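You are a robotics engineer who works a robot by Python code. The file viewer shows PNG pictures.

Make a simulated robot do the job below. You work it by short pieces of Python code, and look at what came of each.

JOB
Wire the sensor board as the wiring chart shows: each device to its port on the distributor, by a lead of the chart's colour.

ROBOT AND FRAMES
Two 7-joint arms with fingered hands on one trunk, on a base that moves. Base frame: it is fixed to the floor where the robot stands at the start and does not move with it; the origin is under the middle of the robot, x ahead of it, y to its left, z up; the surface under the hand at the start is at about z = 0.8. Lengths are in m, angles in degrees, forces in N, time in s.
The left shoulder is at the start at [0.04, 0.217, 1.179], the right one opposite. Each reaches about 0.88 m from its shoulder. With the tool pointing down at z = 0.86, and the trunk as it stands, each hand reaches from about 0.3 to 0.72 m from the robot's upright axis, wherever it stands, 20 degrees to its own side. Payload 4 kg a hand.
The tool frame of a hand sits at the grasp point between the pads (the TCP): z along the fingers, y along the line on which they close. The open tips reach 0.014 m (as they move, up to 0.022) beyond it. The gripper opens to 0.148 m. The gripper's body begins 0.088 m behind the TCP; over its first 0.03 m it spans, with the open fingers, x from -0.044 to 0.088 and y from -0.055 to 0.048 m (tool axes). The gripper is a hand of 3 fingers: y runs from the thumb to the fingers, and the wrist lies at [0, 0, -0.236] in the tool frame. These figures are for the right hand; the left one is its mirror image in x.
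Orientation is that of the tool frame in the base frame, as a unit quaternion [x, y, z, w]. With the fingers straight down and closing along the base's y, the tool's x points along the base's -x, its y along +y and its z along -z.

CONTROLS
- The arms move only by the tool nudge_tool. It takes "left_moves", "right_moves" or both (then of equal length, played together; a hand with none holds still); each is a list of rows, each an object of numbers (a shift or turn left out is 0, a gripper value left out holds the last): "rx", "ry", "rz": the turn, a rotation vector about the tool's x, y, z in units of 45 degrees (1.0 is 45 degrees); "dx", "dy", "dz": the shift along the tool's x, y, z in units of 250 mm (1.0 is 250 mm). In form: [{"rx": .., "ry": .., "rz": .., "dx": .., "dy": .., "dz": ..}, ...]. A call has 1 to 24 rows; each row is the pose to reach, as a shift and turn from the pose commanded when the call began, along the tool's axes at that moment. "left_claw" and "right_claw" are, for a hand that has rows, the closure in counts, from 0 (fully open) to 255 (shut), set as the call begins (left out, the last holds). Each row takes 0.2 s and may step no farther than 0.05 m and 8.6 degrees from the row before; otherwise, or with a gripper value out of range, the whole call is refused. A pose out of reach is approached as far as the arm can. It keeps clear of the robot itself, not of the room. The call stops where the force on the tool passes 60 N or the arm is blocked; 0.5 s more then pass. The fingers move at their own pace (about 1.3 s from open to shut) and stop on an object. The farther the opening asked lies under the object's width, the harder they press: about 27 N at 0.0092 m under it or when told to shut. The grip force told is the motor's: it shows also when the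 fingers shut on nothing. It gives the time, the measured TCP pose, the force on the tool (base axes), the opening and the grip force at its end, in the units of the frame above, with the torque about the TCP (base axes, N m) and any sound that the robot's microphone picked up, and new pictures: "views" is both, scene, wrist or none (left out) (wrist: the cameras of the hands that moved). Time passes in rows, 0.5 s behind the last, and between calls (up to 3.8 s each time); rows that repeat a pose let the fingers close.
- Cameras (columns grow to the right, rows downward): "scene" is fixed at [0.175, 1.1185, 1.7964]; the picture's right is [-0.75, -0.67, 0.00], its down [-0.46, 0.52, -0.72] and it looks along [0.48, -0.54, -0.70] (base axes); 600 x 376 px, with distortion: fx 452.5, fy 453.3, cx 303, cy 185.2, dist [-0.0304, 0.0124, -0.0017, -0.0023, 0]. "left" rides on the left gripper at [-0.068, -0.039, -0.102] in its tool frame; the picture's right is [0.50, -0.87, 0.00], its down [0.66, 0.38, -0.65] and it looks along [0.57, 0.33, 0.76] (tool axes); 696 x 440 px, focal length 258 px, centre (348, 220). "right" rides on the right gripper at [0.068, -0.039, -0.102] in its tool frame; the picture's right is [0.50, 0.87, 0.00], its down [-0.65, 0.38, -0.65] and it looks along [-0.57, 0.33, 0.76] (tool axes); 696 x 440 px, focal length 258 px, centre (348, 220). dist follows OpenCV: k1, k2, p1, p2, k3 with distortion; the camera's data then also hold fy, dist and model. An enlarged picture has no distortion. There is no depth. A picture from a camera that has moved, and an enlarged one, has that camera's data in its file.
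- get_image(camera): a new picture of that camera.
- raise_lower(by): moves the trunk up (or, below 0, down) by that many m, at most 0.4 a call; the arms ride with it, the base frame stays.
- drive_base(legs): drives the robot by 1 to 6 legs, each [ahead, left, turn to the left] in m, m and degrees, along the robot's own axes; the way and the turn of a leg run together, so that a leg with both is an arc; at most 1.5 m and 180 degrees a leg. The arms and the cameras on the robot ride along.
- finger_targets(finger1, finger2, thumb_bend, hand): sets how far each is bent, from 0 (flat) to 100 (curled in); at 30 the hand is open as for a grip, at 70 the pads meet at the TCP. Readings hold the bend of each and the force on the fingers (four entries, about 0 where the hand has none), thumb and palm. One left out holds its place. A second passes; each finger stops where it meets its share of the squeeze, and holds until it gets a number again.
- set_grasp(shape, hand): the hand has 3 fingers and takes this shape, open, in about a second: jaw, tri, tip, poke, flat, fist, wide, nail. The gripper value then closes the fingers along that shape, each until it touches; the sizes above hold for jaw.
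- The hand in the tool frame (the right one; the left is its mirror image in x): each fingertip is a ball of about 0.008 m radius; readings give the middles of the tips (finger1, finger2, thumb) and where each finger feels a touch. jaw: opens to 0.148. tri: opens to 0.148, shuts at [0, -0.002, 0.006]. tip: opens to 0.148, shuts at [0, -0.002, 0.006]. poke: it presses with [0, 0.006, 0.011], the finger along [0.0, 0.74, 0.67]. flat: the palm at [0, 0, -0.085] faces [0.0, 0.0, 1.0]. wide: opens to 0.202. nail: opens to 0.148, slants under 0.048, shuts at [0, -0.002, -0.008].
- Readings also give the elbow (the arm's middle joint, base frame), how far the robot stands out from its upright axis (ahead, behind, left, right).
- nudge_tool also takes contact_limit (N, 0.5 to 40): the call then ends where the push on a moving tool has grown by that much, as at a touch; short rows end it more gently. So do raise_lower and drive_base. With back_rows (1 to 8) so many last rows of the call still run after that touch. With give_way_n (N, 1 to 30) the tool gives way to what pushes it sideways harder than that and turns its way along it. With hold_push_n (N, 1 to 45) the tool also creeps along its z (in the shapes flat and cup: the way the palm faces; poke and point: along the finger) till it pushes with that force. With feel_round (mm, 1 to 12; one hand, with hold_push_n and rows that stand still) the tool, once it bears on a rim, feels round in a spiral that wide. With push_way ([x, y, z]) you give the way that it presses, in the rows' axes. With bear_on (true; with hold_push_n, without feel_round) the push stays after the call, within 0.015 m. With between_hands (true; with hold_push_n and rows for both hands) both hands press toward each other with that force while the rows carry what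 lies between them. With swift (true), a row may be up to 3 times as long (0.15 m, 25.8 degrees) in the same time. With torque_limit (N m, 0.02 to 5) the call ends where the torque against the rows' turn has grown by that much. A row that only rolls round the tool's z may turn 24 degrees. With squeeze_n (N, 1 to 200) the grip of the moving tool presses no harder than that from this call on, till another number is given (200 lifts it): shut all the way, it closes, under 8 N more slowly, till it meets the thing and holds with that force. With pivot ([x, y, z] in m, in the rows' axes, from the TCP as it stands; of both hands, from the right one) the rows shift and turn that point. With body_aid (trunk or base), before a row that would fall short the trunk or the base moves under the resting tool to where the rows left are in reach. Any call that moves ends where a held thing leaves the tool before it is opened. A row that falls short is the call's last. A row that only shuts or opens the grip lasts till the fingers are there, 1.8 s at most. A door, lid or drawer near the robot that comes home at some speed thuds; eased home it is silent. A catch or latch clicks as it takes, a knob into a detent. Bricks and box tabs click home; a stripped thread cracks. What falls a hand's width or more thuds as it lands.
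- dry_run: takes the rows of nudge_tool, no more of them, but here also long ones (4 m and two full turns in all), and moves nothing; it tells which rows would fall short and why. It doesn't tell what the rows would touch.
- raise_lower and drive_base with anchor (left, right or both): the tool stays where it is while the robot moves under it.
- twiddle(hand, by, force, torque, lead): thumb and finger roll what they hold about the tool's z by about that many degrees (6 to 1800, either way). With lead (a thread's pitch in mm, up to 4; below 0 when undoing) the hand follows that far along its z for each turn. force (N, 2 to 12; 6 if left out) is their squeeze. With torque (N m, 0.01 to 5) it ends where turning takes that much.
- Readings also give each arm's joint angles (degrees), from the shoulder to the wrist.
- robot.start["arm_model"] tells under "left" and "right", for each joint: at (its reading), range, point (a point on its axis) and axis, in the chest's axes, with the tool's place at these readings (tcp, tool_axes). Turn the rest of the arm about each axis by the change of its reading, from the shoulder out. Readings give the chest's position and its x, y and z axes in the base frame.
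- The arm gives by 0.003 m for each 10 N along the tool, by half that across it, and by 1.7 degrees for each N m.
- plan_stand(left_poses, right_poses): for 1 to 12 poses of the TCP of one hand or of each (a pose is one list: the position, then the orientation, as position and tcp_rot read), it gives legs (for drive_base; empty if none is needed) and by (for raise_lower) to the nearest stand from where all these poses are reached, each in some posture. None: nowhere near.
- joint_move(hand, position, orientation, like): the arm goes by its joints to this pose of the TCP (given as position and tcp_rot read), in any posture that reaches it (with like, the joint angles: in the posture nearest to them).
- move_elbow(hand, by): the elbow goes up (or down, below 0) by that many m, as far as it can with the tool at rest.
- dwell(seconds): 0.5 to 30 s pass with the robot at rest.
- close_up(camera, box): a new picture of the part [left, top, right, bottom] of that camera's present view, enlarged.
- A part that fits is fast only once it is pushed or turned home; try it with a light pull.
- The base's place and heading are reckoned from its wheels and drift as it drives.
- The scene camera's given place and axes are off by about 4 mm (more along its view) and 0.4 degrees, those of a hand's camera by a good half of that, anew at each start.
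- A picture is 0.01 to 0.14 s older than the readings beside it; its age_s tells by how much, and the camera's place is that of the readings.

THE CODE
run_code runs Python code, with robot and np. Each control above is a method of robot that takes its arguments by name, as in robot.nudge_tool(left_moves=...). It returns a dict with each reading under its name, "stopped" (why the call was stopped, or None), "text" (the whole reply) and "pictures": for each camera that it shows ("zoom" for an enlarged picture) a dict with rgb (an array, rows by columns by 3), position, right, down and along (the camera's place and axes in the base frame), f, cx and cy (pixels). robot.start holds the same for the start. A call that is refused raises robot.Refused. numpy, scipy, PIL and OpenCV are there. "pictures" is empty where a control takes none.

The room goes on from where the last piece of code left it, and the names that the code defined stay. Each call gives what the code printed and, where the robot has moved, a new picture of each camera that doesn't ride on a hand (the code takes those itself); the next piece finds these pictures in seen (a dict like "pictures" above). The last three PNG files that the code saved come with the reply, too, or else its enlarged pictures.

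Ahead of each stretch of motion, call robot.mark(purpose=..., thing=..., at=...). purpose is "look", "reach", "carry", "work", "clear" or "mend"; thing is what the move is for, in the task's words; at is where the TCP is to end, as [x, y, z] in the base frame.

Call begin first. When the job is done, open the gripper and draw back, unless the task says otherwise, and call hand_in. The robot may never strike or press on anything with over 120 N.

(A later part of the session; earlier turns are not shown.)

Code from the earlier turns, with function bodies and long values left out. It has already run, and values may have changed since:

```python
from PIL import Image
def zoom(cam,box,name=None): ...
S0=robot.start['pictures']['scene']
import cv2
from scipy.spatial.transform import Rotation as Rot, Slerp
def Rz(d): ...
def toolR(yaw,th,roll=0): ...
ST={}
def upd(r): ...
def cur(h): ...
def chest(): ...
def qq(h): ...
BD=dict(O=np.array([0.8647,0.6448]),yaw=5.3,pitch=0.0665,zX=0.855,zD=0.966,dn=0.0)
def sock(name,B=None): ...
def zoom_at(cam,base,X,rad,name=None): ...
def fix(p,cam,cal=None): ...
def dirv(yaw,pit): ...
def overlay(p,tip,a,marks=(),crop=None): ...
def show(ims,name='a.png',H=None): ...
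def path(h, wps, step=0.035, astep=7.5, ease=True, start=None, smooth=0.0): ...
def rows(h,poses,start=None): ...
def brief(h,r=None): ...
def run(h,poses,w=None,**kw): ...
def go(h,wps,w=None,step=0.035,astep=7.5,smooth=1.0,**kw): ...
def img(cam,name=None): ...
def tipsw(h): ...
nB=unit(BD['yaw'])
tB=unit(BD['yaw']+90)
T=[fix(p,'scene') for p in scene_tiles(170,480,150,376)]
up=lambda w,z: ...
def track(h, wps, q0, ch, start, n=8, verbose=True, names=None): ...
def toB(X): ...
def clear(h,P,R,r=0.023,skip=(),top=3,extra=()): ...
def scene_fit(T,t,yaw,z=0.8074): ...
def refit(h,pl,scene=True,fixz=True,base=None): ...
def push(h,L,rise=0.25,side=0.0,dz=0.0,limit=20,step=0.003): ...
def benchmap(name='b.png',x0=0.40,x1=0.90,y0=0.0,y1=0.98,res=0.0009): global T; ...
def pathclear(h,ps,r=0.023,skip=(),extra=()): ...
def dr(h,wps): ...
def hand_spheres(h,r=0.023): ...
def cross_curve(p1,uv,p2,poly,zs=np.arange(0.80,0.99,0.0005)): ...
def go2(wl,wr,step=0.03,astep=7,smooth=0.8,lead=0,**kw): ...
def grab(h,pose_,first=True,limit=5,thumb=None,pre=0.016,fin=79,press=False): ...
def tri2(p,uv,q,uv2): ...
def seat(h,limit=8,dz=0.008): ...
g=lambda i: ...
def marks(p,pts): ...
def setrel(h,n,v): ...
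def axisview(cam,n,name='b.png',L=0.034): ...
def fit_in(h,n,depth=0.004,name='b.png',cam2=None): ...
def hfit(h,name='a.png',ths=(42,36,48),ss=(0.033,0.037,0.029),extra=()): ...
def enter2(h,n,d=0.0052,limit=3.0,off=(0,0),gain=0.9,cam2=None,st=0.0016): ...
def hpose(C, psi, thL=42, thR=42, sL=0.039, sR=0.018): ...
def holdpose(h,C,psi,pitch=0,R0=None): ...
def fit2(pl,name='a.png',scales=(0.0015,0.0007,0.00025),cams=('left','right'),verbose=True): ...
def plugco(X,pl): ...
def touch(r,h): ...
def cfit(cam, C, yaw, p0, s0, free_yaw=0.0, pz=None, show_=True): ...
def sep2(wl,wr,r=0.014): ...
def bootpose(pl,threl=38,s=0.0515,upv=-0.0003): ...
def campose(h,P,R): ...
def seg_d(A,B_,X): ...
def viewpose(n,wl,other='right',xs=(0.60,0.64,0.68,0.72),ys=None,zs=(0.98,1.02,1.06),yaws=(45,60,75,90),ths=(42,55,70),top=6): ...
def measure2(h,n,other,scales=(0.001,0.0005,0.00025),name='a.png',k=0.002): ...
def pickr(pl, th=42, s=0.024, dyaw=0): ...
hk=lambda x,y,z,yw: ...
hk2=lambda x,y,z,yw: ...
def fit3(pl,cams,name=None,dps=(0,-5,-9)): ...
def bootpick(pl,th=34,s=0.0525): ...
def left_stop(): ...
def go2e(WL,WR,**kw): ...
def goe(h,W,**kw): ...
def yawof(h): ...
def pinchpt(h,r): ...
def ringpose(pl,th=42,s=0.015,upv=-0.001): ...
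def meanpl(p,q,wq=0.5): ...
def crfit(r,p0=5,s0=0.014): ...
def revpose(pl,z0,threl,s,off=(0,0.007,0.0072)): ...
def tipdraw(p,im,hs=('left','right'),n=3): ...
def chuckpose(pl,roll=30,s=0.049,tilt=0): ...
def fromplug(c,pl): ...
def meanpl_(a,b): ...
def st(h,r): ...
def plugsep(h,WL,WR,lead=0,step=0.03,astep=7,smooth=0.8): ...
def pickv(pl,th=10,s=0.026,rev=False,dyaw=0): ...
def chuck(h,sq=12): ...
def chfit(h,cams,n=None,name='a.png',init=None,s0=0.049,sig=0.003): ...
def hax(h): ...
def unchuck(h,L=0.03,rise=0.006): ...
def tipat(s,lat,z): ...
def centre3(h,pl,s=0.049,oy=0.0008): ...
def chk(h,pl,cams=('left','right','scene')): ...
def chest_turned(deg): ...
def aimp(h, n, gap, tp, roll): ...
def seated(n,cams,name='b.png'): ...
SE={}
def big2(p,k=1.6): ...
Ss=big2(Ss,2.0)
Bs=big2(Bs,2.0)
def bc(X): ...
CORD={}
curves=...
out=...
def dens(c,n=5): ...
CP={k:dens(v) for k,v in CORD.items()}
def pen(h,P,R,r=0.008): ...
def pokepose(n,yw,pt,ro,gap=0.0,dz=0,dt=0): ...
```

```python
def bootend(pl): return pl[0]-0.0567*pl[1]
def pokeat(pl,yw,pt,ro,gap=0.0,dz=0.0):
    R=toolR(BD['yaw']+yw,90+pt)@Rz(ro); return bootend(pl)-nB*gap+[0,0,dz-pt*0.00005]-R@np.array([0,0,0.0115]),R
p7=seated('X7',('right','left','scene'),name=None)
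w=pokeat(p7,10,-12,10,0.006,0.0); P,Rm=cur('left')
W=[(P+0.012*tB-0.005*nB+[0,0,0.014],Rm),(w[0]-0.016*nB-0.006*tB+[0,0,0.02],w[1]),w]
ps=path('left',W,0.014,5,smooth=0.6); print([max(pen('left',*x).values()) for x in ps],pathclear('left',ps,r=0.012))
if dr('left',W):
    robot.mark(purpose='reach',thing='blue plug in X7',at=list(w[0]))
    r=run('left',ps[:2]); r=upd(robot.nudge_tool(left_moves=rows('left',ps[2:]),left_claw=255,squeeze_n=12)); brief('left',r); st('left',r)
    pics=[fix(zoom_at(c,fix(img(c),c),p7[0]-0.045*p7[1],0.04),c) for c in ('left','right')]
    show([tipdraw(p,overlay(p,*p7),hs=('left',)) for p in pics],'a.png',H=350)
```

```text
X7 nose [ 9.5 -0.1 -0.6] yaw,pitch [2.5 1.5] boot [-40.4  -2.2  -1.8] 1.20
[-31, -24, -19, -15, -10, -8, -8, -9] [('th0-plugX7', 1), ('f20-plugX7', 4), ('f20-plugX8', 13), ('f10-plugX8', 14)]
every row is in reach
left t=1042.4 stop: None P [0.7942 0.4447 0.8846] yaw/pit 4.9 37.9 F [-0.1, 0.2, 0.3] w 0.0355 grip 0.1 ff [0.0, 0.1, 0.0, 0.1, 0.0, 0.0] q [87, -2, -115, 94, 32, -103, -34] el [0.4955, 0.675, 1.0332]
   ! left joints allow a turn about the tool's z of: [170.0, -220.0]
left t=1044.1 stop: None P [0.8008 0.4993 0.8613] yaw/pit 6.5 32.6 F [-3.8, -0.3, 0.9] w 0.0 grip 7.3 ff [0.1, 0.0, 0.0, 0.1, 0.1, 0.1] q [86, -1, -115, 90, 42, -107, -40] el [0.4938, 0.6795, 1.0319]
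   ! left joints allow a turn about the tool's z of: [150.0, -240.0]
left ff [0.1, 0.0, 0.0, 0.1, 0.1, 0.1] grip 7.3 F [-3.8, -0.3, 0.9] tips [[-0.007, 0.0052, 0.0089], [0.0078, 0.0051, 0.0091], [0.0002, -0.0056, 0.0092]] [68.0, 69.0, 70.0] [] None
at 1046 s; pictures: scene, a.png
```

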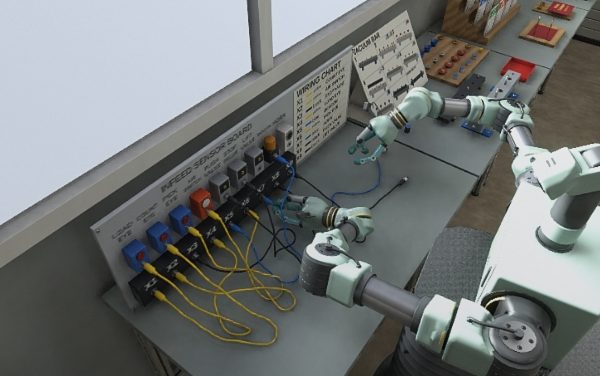

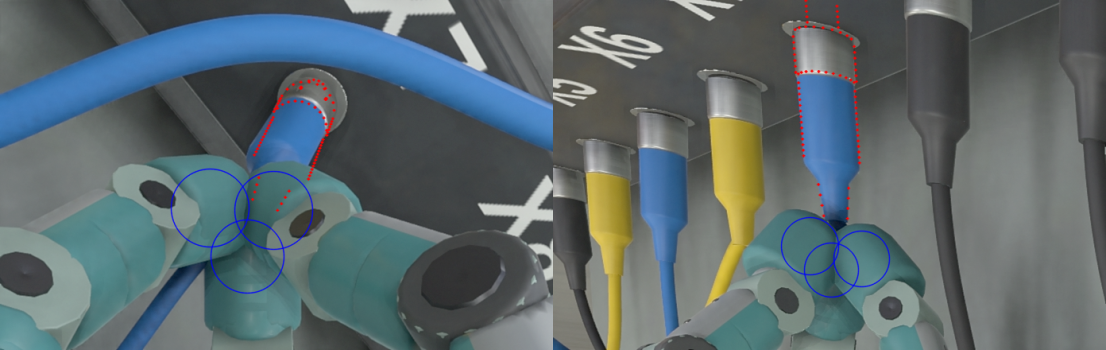

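```python
robot.mark(purpose='work',thing='blue plug in X7',at=list(cur('left')[0]+0.003*nB))
r=push('left',0.011,rise=0,side=0.0015,dz=0.0012,limit=12,step=0.0025); st('left',r)
q7=seated('X7',('right','scene'),name=None)
pics=[fix(zoom_at(c,fix(img(c),c),p7[0]-0.04*p7[1],0.04),c) for c in ('left','right')]
show([g(p['rgb']) for p in pics],'a.png',H=350)
```

```text
left t=1047.2 stop: None P [0.806  0.4992 0.8617] yaw/pit 6.2 32.1 F [-12.8, -2.5, 0.3] w 0.0 grip 12.0 ff [0.0, 0.1, 0.0, 0.1, 0.0, 0.1] q [86, -1, -116, 88, 41, -104, -42] el [0.4954, 0.6767, 1.0344]
   ! left joints allow a turn about the tool's z of: [150.0, -250.0]
   F(n,t,z) [-13.   -1.4   0.3] [[-0.006, 0.0055, 0.0078], [0.0053, 0.0051, 0.0072]]
left ff [0.0, 0.1, 0.0, 0.1, 0.0, 0.1] grip 12.0 F [-12.8, -2.5, 0.3] tips [[-0.006, 0.0055, 0.0078], [0.0053, 0.0051, 0.0072], [-0.0001, -0.0036, 0.0071]] [69.0, 70.0, 70.0] [] None
X7 nose [ 9.2 -0.3 -0.2] yaw,pitch [-3.  -0.2] boot [-40.7   2.3   0. ] 0.75
at 1047 s; pictures: scene, a.png
```

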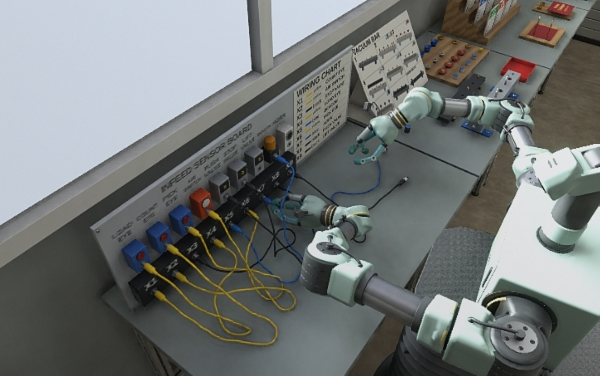

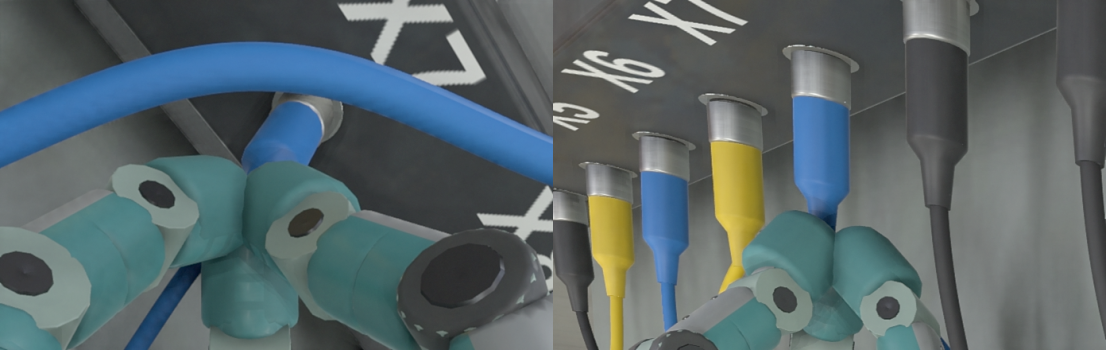

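```python
P,Rm=cur('left')
r=run('left',[(P-0.0012*tB,Rm),(P-0.0024*tB-0.001*nB,Rm)]); st('left',r)
q7=seated('X7',('right','scene'),name=None)
show([axisview('right','X7',None),axisview('scene','X7',None)],'a.png',H=230)
```

```text
left t=1048.1 stop: None P [0.8068 0.4977 0.8605] yaw/pit 6.2 32.2 F [-10.3, -1.8, 1.0] w 0.0 grip 11.9 ff [0.0, 0.1, 0.0, 0.0, 0.0, 0.0] q [86, -1, -116, 88, 41, -105, -42] el [0.4947, 0.6785, 1.034]
   ! left joints allow a turn about the tool's z of: [150.0, -250.0]
left ff [0.0, 0.1, 0.0, 0.0, 0.0, 0.0] grip 11.9 F [-10.3, -1.8, 1.0] tips [[-0.006, 0.0055, 0.0078], [0.0053, 0.0051, 0.0072], [-0.0001, -0.0036, 0.0071]] [69.0, 70.0, 70.0] [] None
X7 nose [9.9 0.1 0.5] yaw,pitch [-2.1  0.4] boot [-40.    1.9   0.1] 0.74
at 1048 s; pictures: scene, a.png
```

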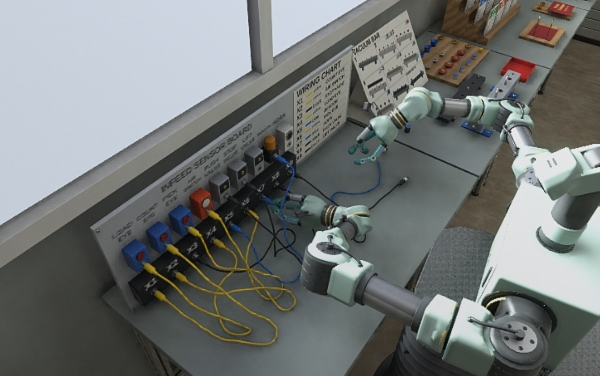

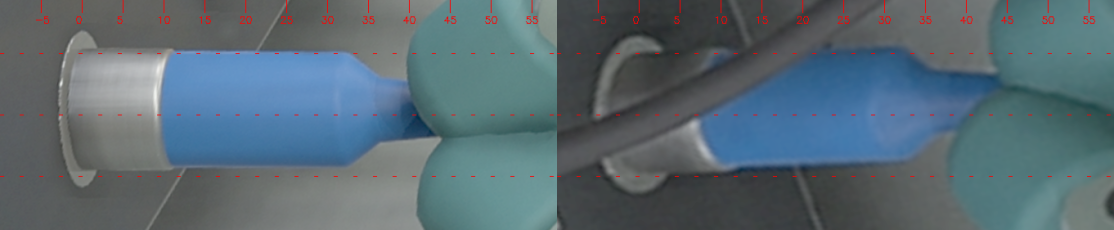

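```python
p6=seated('X6',('right','scene'),name=None)
def fromb(n,t,z): return np.r_[BD['O'],0.86]+Rz(BD['yaw'])@np.array([n,t,z])/1000
def tipto(X,R): return X-R@np.array([0,0,0.014]),R
R6=toolR(BD['yaw']+8,90-25)@Rz(10); P,Rm=cur('left'); be=bootend(p6); print(bc(be))
Rmid=Slerp([0,1],Rot.from_matrix([Rm,R6]))(0.6).as_matrix()
W=[(P-0.002*tB-0.004*nB,Rm),(P-0.03*nB-0.008*tB+[0,0,0.012],Rm),tipto(fromb(-112,-128,42),Rmid),tipto(fromb(-118,-92,52),R6),tipto(fromb(-85,-72,22),R6),tipto(fromb(-56,-67.5,2),R6)]
ps=path('left',W,0.016,5,smooth=0.4); print(len(ps),[max(pen('left',*x).items(),key=lambda k:k[1]) for x in ps],pathclear('left',ps,r=0.008))
dr('left',W)
```

```text
X6 nose [9.  0.1 0.8] yaw,pitch [-2.1  1.3] boot [-40.9   1.9  -0.3] 0.85
[-48, -64, 0]
14 [('D8', -11), ('D8', -16), ('D8', -17), ('D8', -14), ('D8', -13), ('D8', -13), ('D8', -12), ('D8', -13), ('D8', -2), ('D8', 6), ('D8', 7), ('D8', -2), ('D8', -11), ('D8', -12)] [('th0-plugX7', 4), ('th0-plugX6', 5), ('f20-plugX7', 7), ('f20-plugX6', 9)]
every row is in reach
at 1048 s; pictures: scene, 3359_zoom.png, 3360_zoom.png
```

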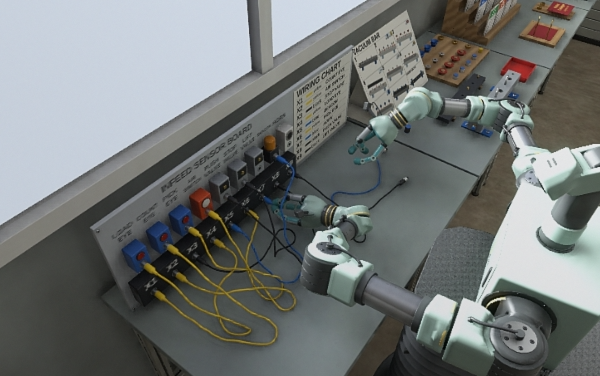

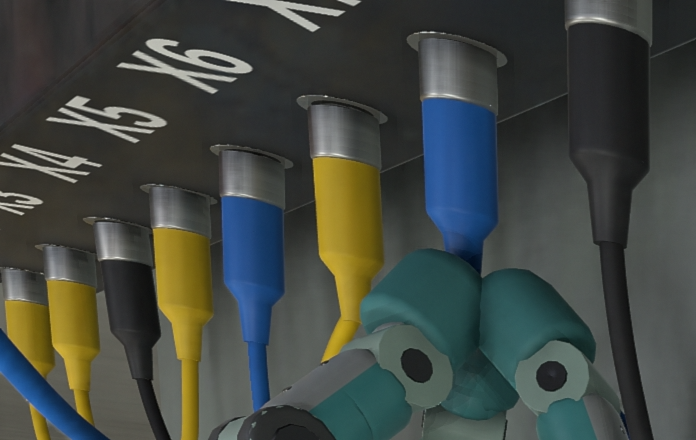

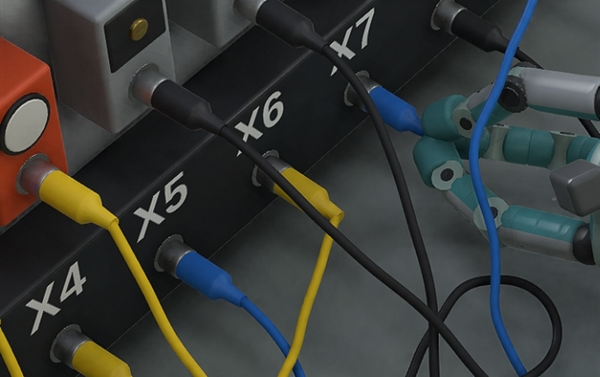

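```python
W=[(P-0.002*tB-0.004*nB,Rm),(P-0.03*nB-0.008*tB+[0,0,0.012],Rm),tipto(fromb(-112,-128,44),Rmid),tipto(fromb(-122,-88,60),R6),tipto(fromb(-88,-68,29),R6),tipto(fromb(-55,-67,3),R6)]
ps=path('left',W,0.016,5,smooth=0.4); print([max(pen('left',*x).values()) for x in ps])
robot.mark(purpose='reach',thing='yellow plug in X6',at=list(W[-1][0]))
r=run('left',ps); st('left',r); print([bc(X) for X in tipsw('left')])
q7=seated('X7',('right','scene'),name=None)
pics=[fix(zoom_at(c,fix(img(c) if c!='scene' else S0,c),p6[0]-0.045*p6[1],0.04),c) for c in ('left','right','scene')]
show([tipdraw(p,overlay(p,*p6),hs=('left',)) for p in pics],'a.png',H=300)
```

```text
[-11, -16, -17, -13, -13, -13, -14, -19, -17, -5, 3, 7, 0, -10, -12]
left t=1051.6 stop: None P [0.7985 0.5649 0.8699] yaw/pit 5.8 19.8 F [-0.3, 0.6, 1.0] w 0.0 grip 11.9 ff [0.0, 0.0, 0.0, 0.0, 0.0, 0.0] q [90, 12, -108, 98, 48, -94, -57] el [0.4751, 0.7555, 1.0566]
   ! left joints allow a turn about the tool's z of: [140.0, -250.0]
left ff [0.0, 0.0, 0.0, 0.0, 0.0, 0.0] grip 11.9 F [-0.3, 0.6, 1.0] tips [[-0.0042, 0.0046, 0.0058], [0.0053, 0.0051, 0.0072], [0.0002, -0.0041, 0.0079]] [70.0, 70.0, 70.0] [] None
[[-59, -63, 4], [-57, -72, 1], [-53, -68, 10]]
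X7 nose [9.9 0.5 0.6] yaw,pitch [1.3 1.7] boot [-40.   -0.6  -0.9] 0.76
at 1056 s; pictures: scene, a.png
```

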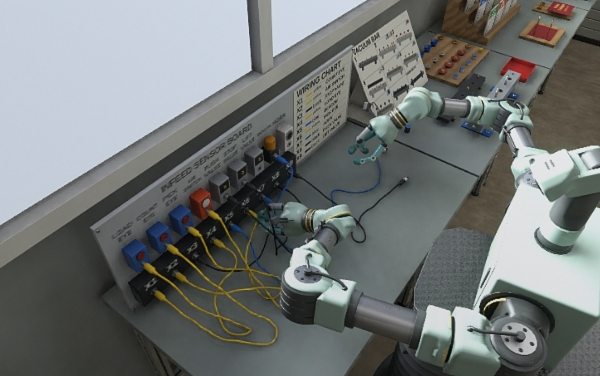

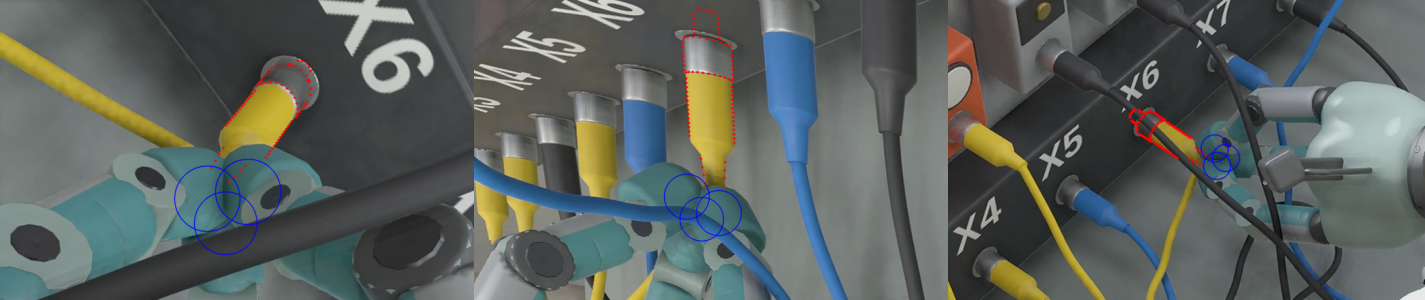

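```python
robot.mark(purpose='work',thing='yellow plug in X6',at=list(cur('left')[0]+0.006*nB))
P,Rm=cur('left')
r=run('left',[(P+nB*s+tB*t_+[0,0,z],Rm) for s,t_,z in ((0.002,0.0005,0.0005),(0.005,0.0005,0.0008),(0.008,-0.0005,0.0018),(0.011,-0.0015,0.0028),(0.014,-0.0022,0.0035))],contact_limit=12); st('left',r)
print(np.round(Rz(-BD['yaw'])@np.array(ST['left_force']),1),[bc(X) for X in tipsw('left')])
q6=seated('X6',('right','scene','left'),name='b.png')
show([axisview('right','X6',None),axisview('left','X6',None)],'a.png',H=230)
```

```text
left t=1058.2 stop: None P [0.8057 0.5635 0.8736] yaw/pit 5.7 19.4 F [-11.1, -0.3, 0.4] w 0.0 grip 5.3 ff [14.7, 0.1, 0.0, 0.0, 0.1, 0.0] q [90, 12, -108, 95, 48, -92, -59] el [0.4791, 0.7549, 1.0581]
   ! left_touch: [[-0.0018, 0.0059, 0.0129], -, -]
   ! left joints allow a turn about the tool's z of: [140.0, -250.0]
left ff [14.7, 0.1, 0.0, 0.0, 0.1, 0.0] grip 5.3 F [-11.1, -0.3, 0.4] tips [[-0.0035, 0.0075, 0.007], [0.0051, 0.0053, 0.0076], [0.0, -0.0043, 0.0063]] [70.0, 69.0, 70.0] ['left_touch: [[-0.0018, 0.0059, 0.0129], -, -]'] None
[-11.1   0.6   0.4] [[-52, -65, 5], [-50, -74, 5], [-47, -70, 15]]
X6 nose [ 9.7 -0.   0.7] yaw,pitch [ 0.9 -0. ] boot [-40.3  -0.8   0.8] 1.15
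at 1063 s; pictures: scene, b.png, a.png
```

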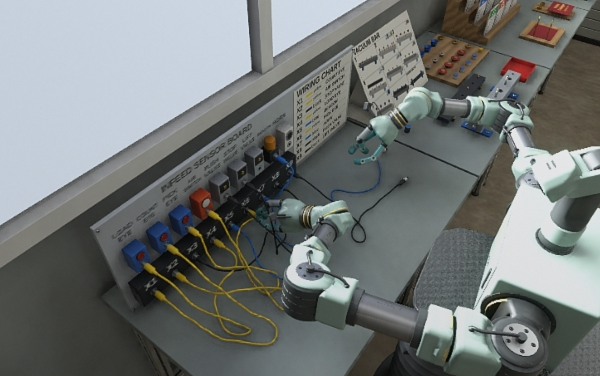

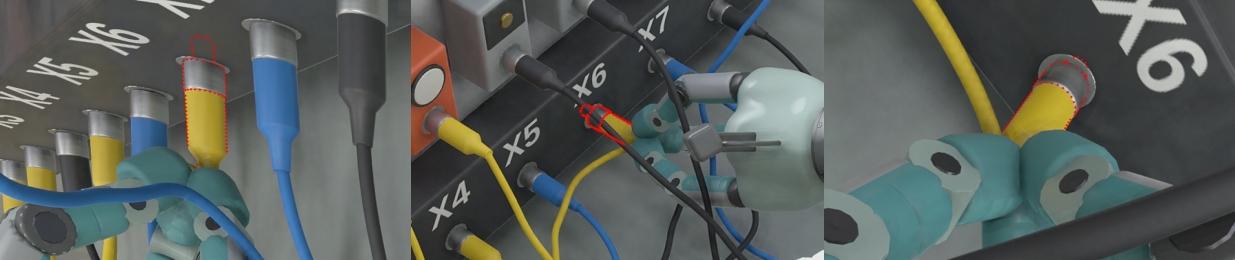

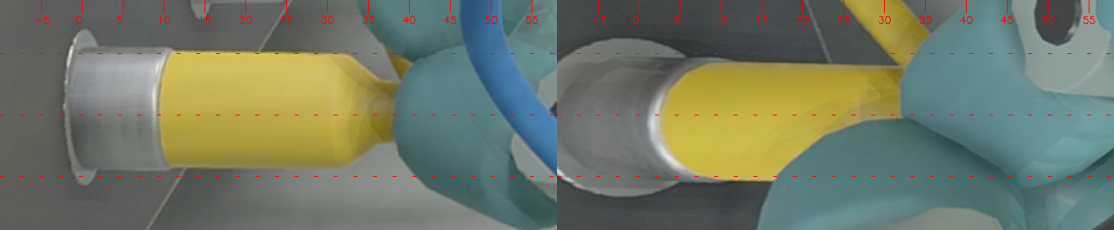

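```python
p3=seated('X3',('right','scene'),name=None); print(bc(bootend(p3)))
def pen2(h,P,R):
    S=[(P+R@c,rad) for _,c,rad in hand_spheres(h,0.008)]+[(P+R@np.array([0,0,z]),rr) for z,rr in ((-0.02,0.016),(-0.045,0.024),(-0.07,0.028))]+[(P+R@np.array([-0.055,-0.032,-0.13]),0.012)]
    Cc=np.array([s[0] for s in S]); rr=np.array([s[1] for s in S])
    return {k:round(1000*(rr[:,None]+0.0025-np.linalg.norm(Cc[:,None]-v[None],axis=2)).max()) for k,v in CP.items()}
res=[]
for yw in (-35,-25,-15,-5,5,15,25,35):
    for pt in (-8,-15,-25,-35):
        for ro in (-60,-30,0,30,60):
            w=pokepose('X3',yw,pt,ro,dz=-0.002); cl=clear('left',*w,r=0.008,skip=('plugX3',),top=1)[0]
            if int(cl.split()[1])<14: continue
            ps_=[pen2('left',w[0]-w[1][:,2]*s,w[1]) for s in np.arange(0,0.12,0.012)]; p={k:max(x[k] for x in ps_) for k in CP}
            res.append((sum(max(0,v) for v in p.values())+0.15*np.hypot(yw,pt),yw,pt,ro,{k:v for k,v in p.items() if v>-5},cl))
res.sort(key=lambda x:x[0])
for x in res[:10]: print('   ',round(x[0]),*x[1:])
```

```text
X3 nose [ 8.7 -0.3  0.2] yaw,pitch [-1.  1.] boot [-41.3   0.6  -0.6] 0.71
[-48, 133, -1]
    11 -5 -8 0 {'D4': 0, 'D3': 10, 'D2': -2} palm-bench 26
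    13 -5 -8 -30 {'D4': 4, 'D3': 8, 'D2': -2} f12-bench 17
    13 -5 -8 30 {'D4': 0, 'D3': 12, 'D2': -2} f22-bench 17
    17 -5 -15 -60 {'D3': 8, 'D2': 7} f12-bench 18
    17 -5 -15 60 {'D3': 8, 'D2': 7} f22-bench 18
    19 -5 -15 0 {'D4': 1, 'D3': 10, 'D2': 6} f11-plugX2 34
    19 -5 -15 30 {'D3': 11, 'D2': 6} f22-bench 24
    20 -5 -15 -30 {'D4': 3, 'D3': 9, 'D2': 6} f12-bench 24
    21 -15 -8 -30 {'D3': 5, 'D2': 13} f12-bench 17
    21 -35 -8 -30 {'D2': 16} f12-bench 17
at 1066 s; pictures: 3385_zoom.png, 3386_zoom.png
```

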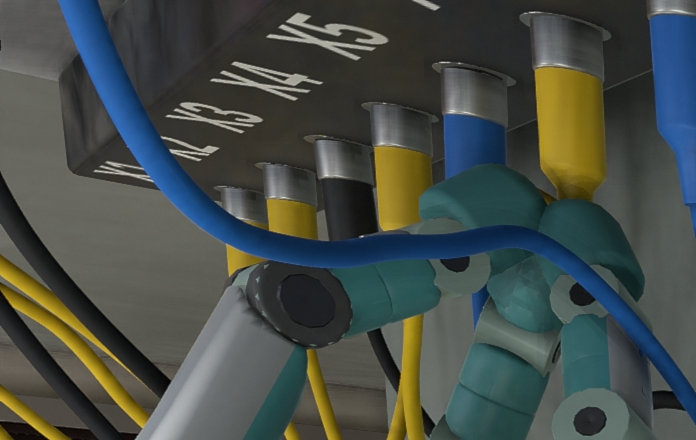

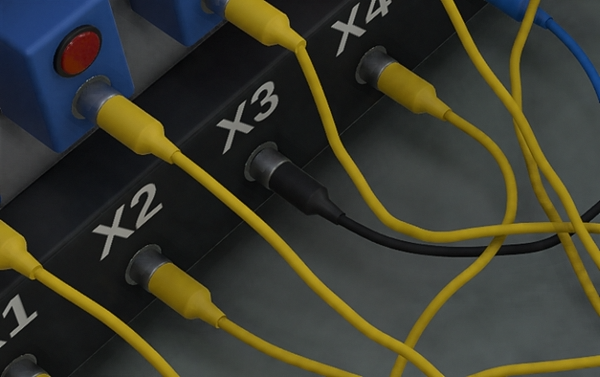

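```python
p3=SE['X3']; print(bc(bootend(p3)))
R3=toolR(BD['yaw']-5,90-12)@Rz(5); P,Rm=cur('left'); sl=Slerp([0,1],Rot.from_matrix([Rm,R3]))
W=[(P-0.012*nB+[0,0,0.001],Rm),tipto(fromb(-90,-68,33),Rm),tipto(fromb(-155,-62,92),Rm),tipto(fromb(-175,60,105),sl(0.5).as_matrix()),tipto(fromb(-165,138,62),R3),tipto(fromb(-128,139,18),R3),tipto(fromb(-85,135,6),R3)]
ps=path('left',W,0.026,6,smooth=0.45); print(len(ps),[max(pen2('left',*x).items(),key=lambda k:k[1]) for x in ps],pathclear('left',ps,r=0.008))
track('left',W,qq('left'),chest(),cur('left'))
if dr('left',W) and len(ps)<=24:
    robot.mark(purpose='reach',thing='black plug in X3',at=list(tipto(fromb(-50,132,-2),R3)[0]))
    r=run('left',ps); st('left',r); print([bc(X) for X in tipsw('left')])
    A=fix(img('left'),'left'); Sx=fix(zoom('scene',(140,215,300,330)),'scene'); show([g(A['rgb']),g(Sx['rgb'])],'a.png',H=400)
```

```text
[-47, 131, -4]
19 [('D8', 10), ('D8', 8), ('D8', -2), ('D6', -14), ('D6', -24), ('D6', -42), ('D6', -44), ('D5', -44), ('D5', -50), ('D5', -64), ('D6', -79), ('D4', -70), ('D4', -60), ('D2', -45), ('D2', -27), ('D2', -20), ('D4', -9), ('D3', 3), ('D3', 5)] [('f20-plugX6', 10), ('f10-plugX6', 11), ('th0-plugX3', 36), ('f10-plugX3', 37)]
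   0 [90, 12, -108, 98, 49, -94, -58] err 0.000 margin 35 el [0.48 0.76 1.06]
   1 [92, 15, -106, 107, 55, -103, -53] err 0.000 margin 36 el [0.47 0.77 1.07]
   2 [100, 17, -103, 123, 71, -120, -42] err 0.000 margin 21 el [0.46 0.78 1.12]
   3 [98, 45, -106, 136, 43, -96, -60] err 0.000 margin 8 el [0.35 0.92 1.1 ]
   4 [90, 61, -110, 128, 7, -63, -67] err 0.000 margin 8 el [0.26 0.96 1.06]
   5 [84, 56, -110, 118, -1, -58, -63] err 0.000 margin 17 el [0.29 0.95 1.03]
   6 [83, 50, -109, 108, -3, -54, -62] err 0.000 margin 28 el [0.32 0.93 1.03]
every row is in reach
left t=1072.4 stop: None P [0.75   0.7664 0.8669] yaw/pit -4.3 32.9 F [-1.1, 0.4, -0.2] w 0.0 grip 11.7 ff [0.1, 0.0, 0.0, 0.0, 0.0, 0.0] q [83, 50, -109, 108, -3, -53, -62] el [0.3203, 0.9352, 1.0286]
   ! left joints allow a turn about the tool's z of: [140.0, -330.0]
left ff [0.1, 0.0, 0.0, 0.0, 0.0, 0.0] grip 11.7 F [-1.1, 0.4, -0.2] tips [[-0.0045, 0.0056, 0.0072], [0.0052, 0.0057, 0.0068], [-0.0002, -0.0042, 0.0083]] [70.0, 70.0, 70.0] [] None
[[-87, 141, 0], [-88, 131, 0], [-84, 136, 9]]
at 1073 s; pictures: scene, a.png
```

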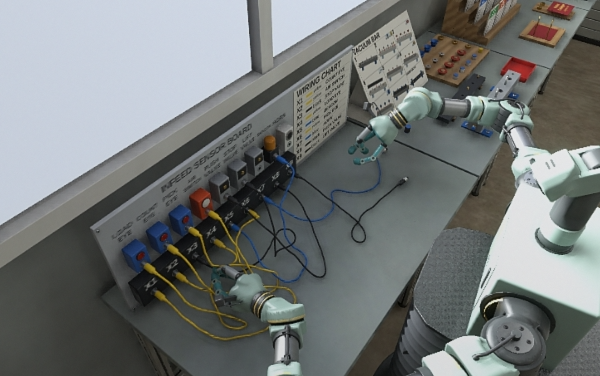

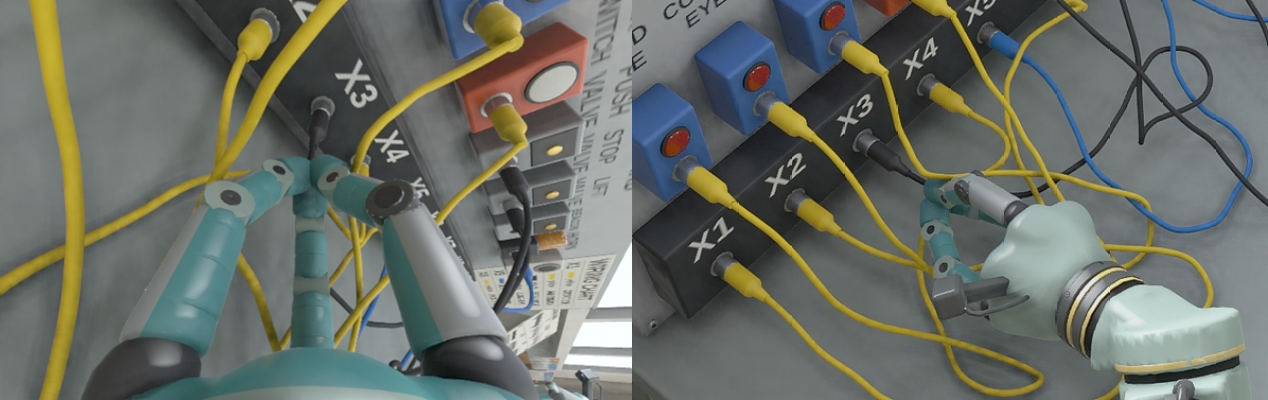

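```python
robot.mark(purpose='work',thing='black plug in X3',at=list(cur('left')[0]+0.037*nB))
P,Rm=cur('left')
r=run('left',[(P+nB*s+tB*t_+[0,0,z],Rm) for s,t_,z in ((0.010,-0.002,-0.001),(0.020,-0.004,-0.003),(0.029,-0.0045,-0.004))]); print([bc(X) for X in tipsw('left')],ST['left_force'])
P,Rm=cur('left'); c=np.array(bc(tipsw('left')[:2].mean(0)))
e=np.array([131.5,-4.5])-c[1:]; print(e)
r=run('left',[(P+nB*s+tB*e[0]/1000+[0,0,z+e[1]/1000],Rm) for s,z in ((0.003,0),(0.006,0.001),(0.009,0.0025),(0.012,0.0038),(0.015,0.0045))],contact_limit=12); st('left',r)
print(np.round(Rz(-BD['yaw'])@np.array(ST['left_force']),1),[bc(X) for X in tipsw('left')])
q3=seated('X3',('right','scene','left'),name='b.png')
show([axisview('scene','X3',None),axisview('left','X3',None),axisview('right','X3',None)],'a.png',H=190)
```

```text
left t=1074.6 stop: None P [0.7794 0.7641 0.8643] yaw/pit -4.4 32.8 F [-3.3, -0.3, 0.0] w 0.0 grip 12.0 ff [0.0, 0.1, 0.0, 0.0, 0.0, 0.1] q [83, 46, -109, 101, -3, -50, -62] el [0.3385, 0.9212, 1.0247]
   ! left joints allow a turn about the tool's z of: [150.0, -360.0]
[[-58, 136, -2], [-60, 126, -3], [-55, 131, 7]] [-3.3, -0.3, 0.0]
[ 0.5 -1.5]
left t=1076.5 stop: stopped in row 5 (left hand): the force on the tool changed by as much as was asked; the commanded pose now lies on the row's line, as far along as the tool got P [0.7831 0.7646 0.8636] yaw/pit -4.7 32.3 F [-9.8, -0.3, 1.3] w 0.0 grip 12.8 ff [0.0, 0.0, 0.0, 0.0, 0.0, 0.0] q [83, 45, -109, 100, -3, -48, -62] el [0.3438, 0.9205, 1.0279]
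   ! left joints allow a turn about the tool's z of: [150.0, -360.0]
   ! stopped in row 5 (left hand): the force on the tool changed by as much as was asked; the commanded pose now lies on the row's line, as far along as the tool got
left ff [0.0, 0.0, 0.0, 0.0, 0.0, 0.0] grip 12.8 F [-9.8, -0.3, 1.3] tips [[-0.0045, 0.0056, 0.0072], [0.0035, 0.0062, 0.0069], [-0.0002, -0.0036, 0.007]] [70.0, 70.0, 70.0] [] stopped in row 5 (left hand): the force on the tool changed by as much as was asked; the commanded pose now lies on the row's line, as far along as the tool got
[-9.8  0.5  1.3] [[-54, 136, -3], [-55, 128, -4], [-53, 131, 6]]
X3 nose [8.7 0.2 0.5] yaw,pitch [-0.   1.1] boot [-41.3   0.2  -0.5] 0.88
at 1077 s; pictures: scene, b.png, a.png
```

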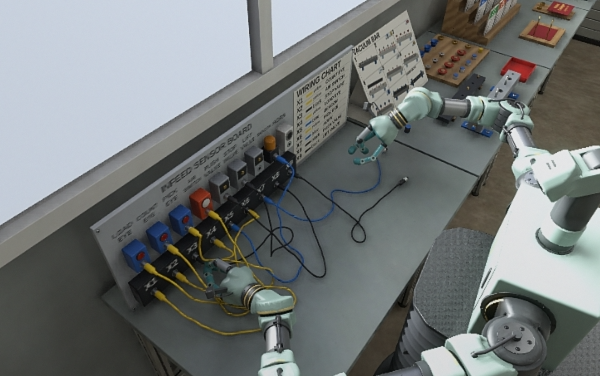

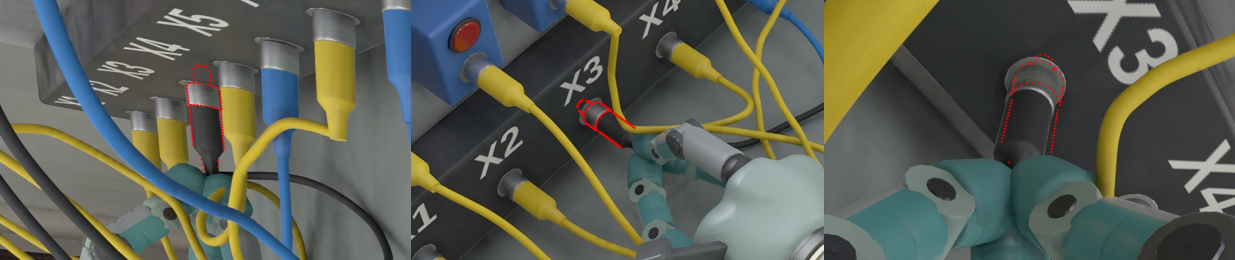

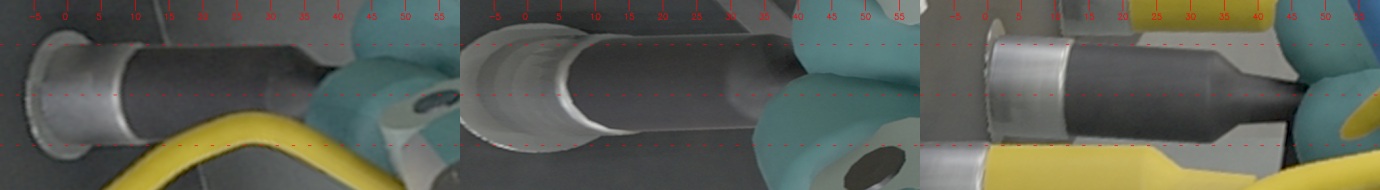

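```python
P,Rm=cur('left')
r=run('left',[(P+[0,0,0.002],Rm),(P+0.0005*nB+[0,0,0.0045],Rm)]); st('left',r)
print(np.round(Rz(-BD['yaw'])@np.array(ST['left_force']),1),[bc(X) for X in tipsw('left')])
q3=seated('X3',('right','scene','left'),name=None)
show([axisview('scene','X3',None),axisview('left','X3',None),axisview('right','X3',None)],'a.png',H=190)
```

```text
left t=1077.4 stop: None P [0.7817 0.764  0.8677] yaw/pit -4.4 32.7 F [-7.6, -0.8, -1.4] w 0.0 grip 12.2 ff [0.0, 0.1, 0.0, 0.0, 0.0, 0.0] q [83, 45, -108, 100, -2, -49, -62] el [0.3438, 0.9205, 1.0279]
   ! left joints allow a turn about the tool's z of: [150.0, -360.0]
left ff [0.0, 0.1, 0.0, 0.0, 0.0, 0.0] grip 12.2 F [-7.6, -0.8, -1.4] tips [[-0.0045, 0.0056, 0.0072], [0.0035, 0.0062, 0.0069], [-0.0002, -0.0036, 0.007]] [70.0, 70.0, 70.0] [] None
[-7.6 -0.2 -1.4] [[-55, 136, 1], [-57, 128, 0], [-54, 131, 10]]
X3 nose [8.9 0.4 1.1] yaw,pitch [-0.1 -0.5] boot [-41.1   0.5   1.6] 0.93
at 1081 s; pictures: scene, a.png
```

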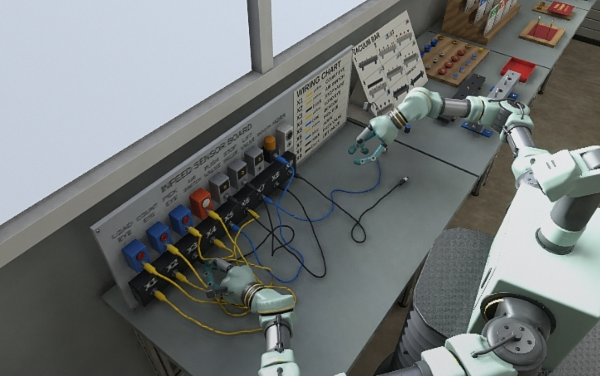

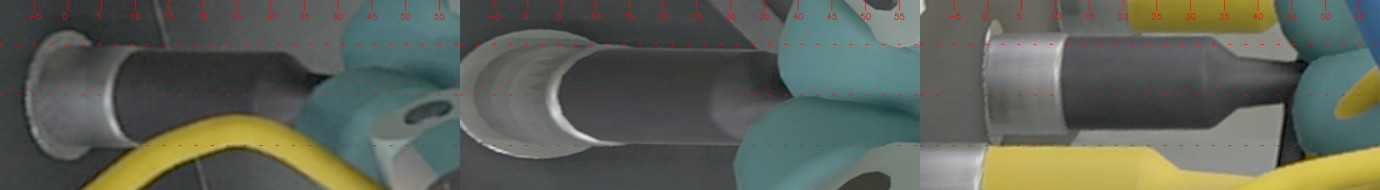

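```python
benchmap('b.png',0.42,0.92,-0.06,0.62,0.0006)
```

```text
at 1081 s; pictures: b.png
```

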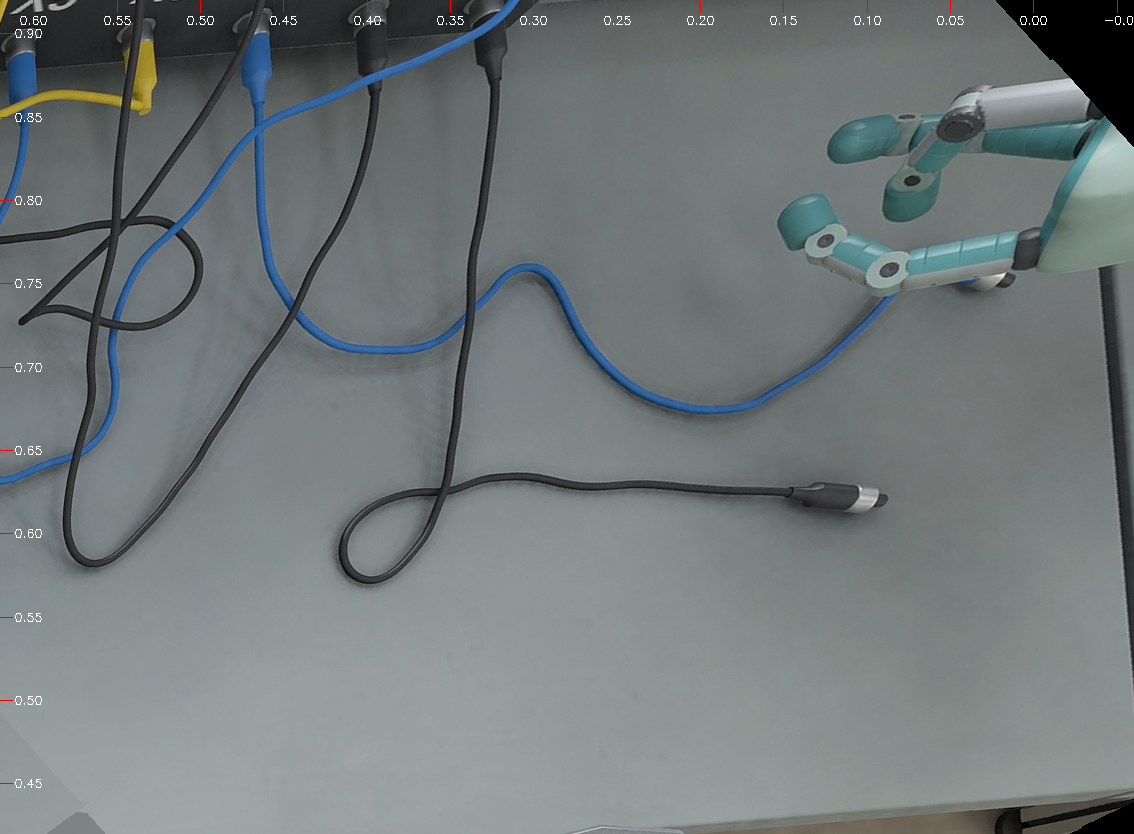

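```python
M1,im=scene_fit(T,(0.618,0.091),-93)
P,Rm=cur('left')
r=run('left',[(P+0.002*nB,Rm),(P+0.004*nB,Rm),(P-0.002*nB,Rm),(P-0.012*nB+[0,0,0.001],Rm)]); st('left',r)
q3=seated('X3',('right','scene','left'),name=None); show([axisview('scene','X3',None),axisview('left','X3',None),axisview('right','X3',None)],'a.png',H=190)
HO=(np.array([0.668,0.205,0.92]),dirv(-52,-7)); cp=chuckpose(HO,25); wait=(cp[0]-0.06*HO[1]+[0,0,0.04],cp[1])
P,Rm=cur('left'); sl=Slerp([0,1],Rot.from_matrix([Rm,wait[1]]))
WL=[tipto(fromb(-128,139,18),Rm),tipto(fromb(-168,138,62),Rm),tipto(fromb(-200,70,125),sl(0.2).as_matrix()),(np.array([0.62,0.48,1.0]),sl(0.65).as_matrix()),wait]
gp=pickv(M1,35,s=0.022,rev=True); WR=[(np.array([0.67,0.16,0.90]),toolR(75,42)),up(gp,0.04)]
track('left',WL+[cp],qq('left'),chest(),cur('left')); dr('left',WL); dr('right',WR+[gp]); go2(WL,WR,test=True,step=0.035,smooth=0.6)
```

```text
[0.6175 0.0952 0.8074] -95.7 0.48
left t=1082.3 stop: None P [0.7747 0.7647 0.8699] yaw/pit -4.2 33.0 F [-0.5, 1.4, 0.1] w 0.0 grip 12.5 ff [0.0, 0.0, 0.0, 0.1, 0.0, 0.0] q [83, 46, -108, 103, -2, -51, -63] el [0.3372, 0.9258, 1.0274]
   ! left joints allow a turn about the tool's z of: [140.0, -360.0]
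left ff [0.0, 0.0, 0.0, 0.1, 0.0, 0.0] grip 12.5 F [-0.5, 1.4, 0.1] tips [[-0.0045, 0.0056, 0.0072], [0.0035, 0.0062, 0.0069], [-0.0002, -0.0036, 0.007]] [70.0, 70.0, 70.0] [] None
X3 nose [8.9 0.1 0.8] yaw,pitch [-0.8 -0.6] boot [-41.1   0.8   1.3] 0.92
   0 [83, 56, -109, 118, -1, -58, -63] err 0.000 margin 26 el [0.29 0.95 1.03]
   1 [88, 61, -109, 129, 7, -63, -67] err 0.000 margin 15 el [0.26 0.97 1.05]
   2 [97, 61, -109, 138, 12, -61, -75] err 0.000 margin 6 el [0.26 0.97 1.08]
   3 [95, 36, -107, 139, 9, -64, -79] err 0.000 margin 3 el [0.39 0.88 1.09]
   4 [93, 11, -108, 126, 4, -58, -85] err 0.000 margin 6 el [0.48 0.75 1.08]
   5 [87, 3, -109, 112, -3, -52, -85] err 0.000 margin 20 el [0.49 0.7  1.04]
every row is in reach
every row is in reach
rows 20 hands apart 0.153 [('f10-plugX3', 30), ('f20-plugX3', 32), ('f22-bench', 48), ('palm-bench', 51)] [('f21-bench', 52), ('f11-bench', 52)]
at 1090 s; pictures: scene, a.png
```

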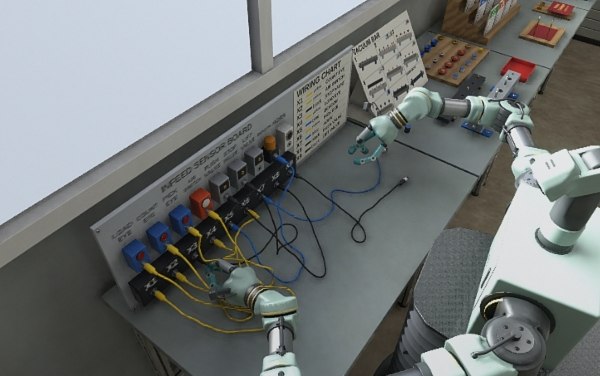

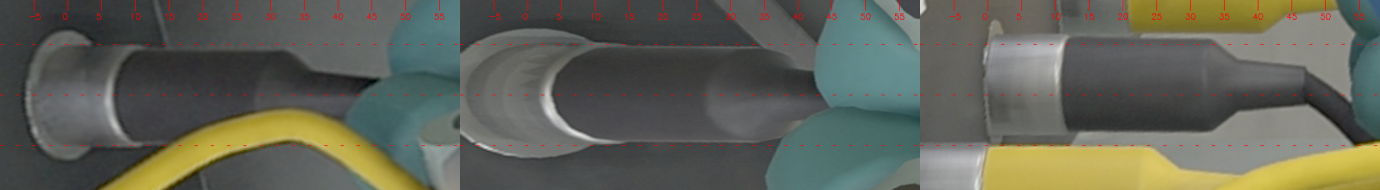

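```python
robot.mark(purpose='clear',thing='black plug in X3',at=list(wait[0]))
r=go('left',[WL[0],WL[1],tipto(fromb(-185,100,120),sl(0.12).as_matrix())],step=0.028,smooth=0.6); st('left',r)
WL2=[(np.array([0.655,0.50,1.01]),sl(0.62).as_matrix()),wait]
robot.mark(purpose='reach',thing='black plug for the LIFT VALVE',at=list(gp[0]))
r=go2(WL2,WR,step=0.035,left_claw=190)
Ma,i1=refit('right',M1,scene=False); pl,ims=fit3(Ma,('right','scene'),dps=(0,)); show(i1+ims[1:],'a.png',H=330)
```

```text
left t=1092.8 stop: None P [0.6485 0.7219 0.9845] yaw/pit -12.0 34.5 F [-0.1, 0.1, 0.4] w 0.0 grip 12.1 ff [0.1, 0.1, 0.1, 0.0, 0.0, 0.0] q [96, 62, -108, 136, 15, -62, -74] el [0.2548, 0.9701, 1.0808]
   ! left joints allow a turn about the tool's z of: [130.0, -340.0]
left ff [0.1, 0.1, 0.1, 0.0, 0.0, 0.0] grip 12.1 F [-0.1, 0.1, 0.4] tips [[-0.0047, 0.0036, 0.0072], [0.0055, 0.0047, 0.0073], [0.0004, -0.0063, 0.0072]] [70.0, 70.0, 70.0] [] None
rows 14 hands apart 0.153 [('f22-bench', 127), ('f10-plugD4', 134), ('f10-plugD3', 136), ('f10-plugD5', 136)] [('f21-bench', 52), ('f11-bench', 52)]
left t=1097.4 stop: None P [0.5948 0.2967 0.9694] yaw/pit -72.9 33.2 F [-0.5, 0.1, 0.1] w 0.0377 grip 0.1 ff [0.1, 0.1, 0.1, 0.0, 0.0, 0.0] q [94, 10, -108, 127, 5, -60, -84] el [0.4786, 0.7481, 1.0802]
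right t=1097.4 stop: None P [0.6192 0.1192 0.8594] yaw/pit 84.2 -9.9 F [0.0, 0.5, -0.9] w 0.0315 grip 0.0 ff [0.0, 0.0, 0.0, 0.0, 0.1, 0.0] q [59, 90, -60, 110, -85, 79, -79] el [0.3534, -0.1457, 1.0655]
   ! left joints allow a turn about the tool's z of: [140.0, -210.0]
   ! right joints allow a turn about the tool's z of: [250.0, -90.0]
plug [0.6196 0.0925 0.8074] yaw -95.1 score 0.41 moved [ 2.1 -2.6  0. ]
plug [0.6185 0.0928 0.8051] [-95.9  -1.4] score 0.78 z at s=10,36,51 [5.4 6.  6.4]
at 1097 s; pictures: scene, a.png
```

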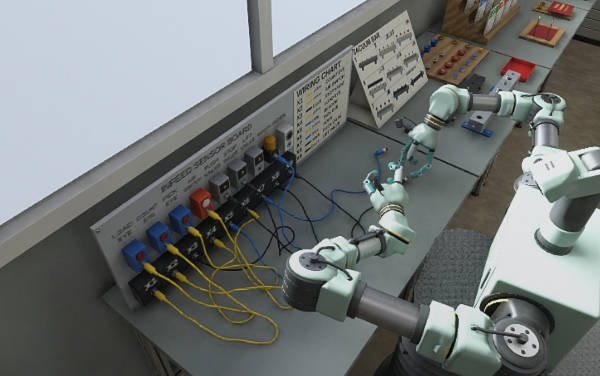

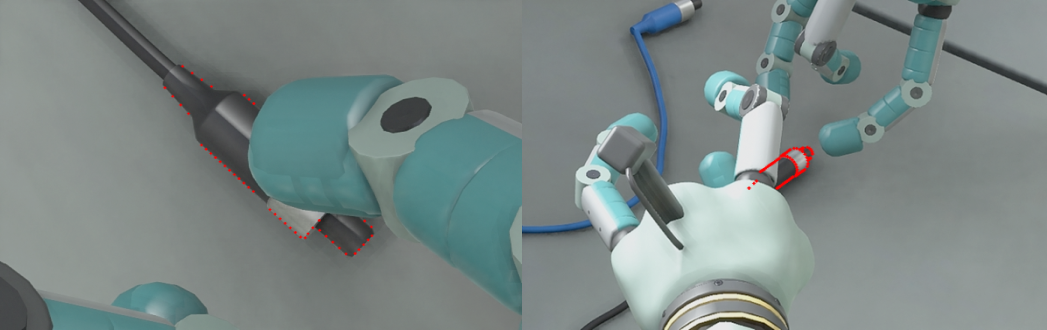

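```python
M1=Ma; gp=pickv(M1,35,s=0.023,rev=True)
r=go('right',[up(gp,0.009)],step=0.012); print([plugco(X,M1) for X in tipsw('right')[:2]])
ok=grab('right',gp,first=False,fin=81,limit=4); print(ok)
if ok: seat('right',limit=7)
pl,im,_=cfit('right',tipsw('right')[:2].mean(0)-[0,0,0.0005],-95,0,0.020); show([im],'a.png',H=330); print(ST['right_finger forces'],tipsw('right')[:2])
```

```text
right t=1099.3 stop: None P [0.6238 0.1185 0.8257] yaw/pit 84.7 -9.8 F [-0.4, -0.3, -1.0] w 0.0316 grip 0.0 ff [0.0, 0.0, 0.0, 0.0, 0.0, 0.0] q [55, 89, -63, 109, -84, 74, -81] el [0.3591, -0.1404, 1.0555]
   ! right joints allow a turn about the tool's z of: [250.0, -90.0]
[[19.3, 24.3, 7.5], [19.6, -19.2, 6.4]]
right t=1100.8 stop: stopped in row 4 (right hand): the force on the tool changed by as much as was asked; the commanded pose now lies on the row's line, as far along as the tool got P [0.6212 0.1188 0.8237] yaw/pit 85.2 -10.2 F [0.1, 1.8, 5.4] w 0.0314 grip 2.9 ff [2.6, 2.3, 0.0, 0.0, 0.1, 0.1] q [55, 89, -63, 108, -84, 74, -82] el [0.3615, -0.1421, 1.0556]
   ! right_touch: [[0.0166, 0.0171, 0.0156], [-0.0184, 0.0173, 0.0164], -]
   ! right joints allow a turn about the tool's z of: [250.0, -90.0]
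   ! stopped in row 4 (right hand): the force on the tool changed by as much as was asked; the commanded pose now lies on the row's line, as far along as the tool got
   err [-0.7  0.3  5.8] [[0.02, 0.0124, 0.0071], [-0.0206, 0.013, 0.0055], [0.0, 0.0272, -0.0327]] [0.8107 0.8118 0.835 ]
NOT DOWN
False
right plug [0.6202 0.0937 0.8096] [-95.3   0.2] score 0.40 C at [18.2, -1.6, 1.3]
[2.6, 2.3, 0.0, 0.0, 0.1, 0.1] [[0.6406 0.111  0.8107]
 [0.6    0.113  0.8118]]
at 1101 s; pictures: scene, a.png
```

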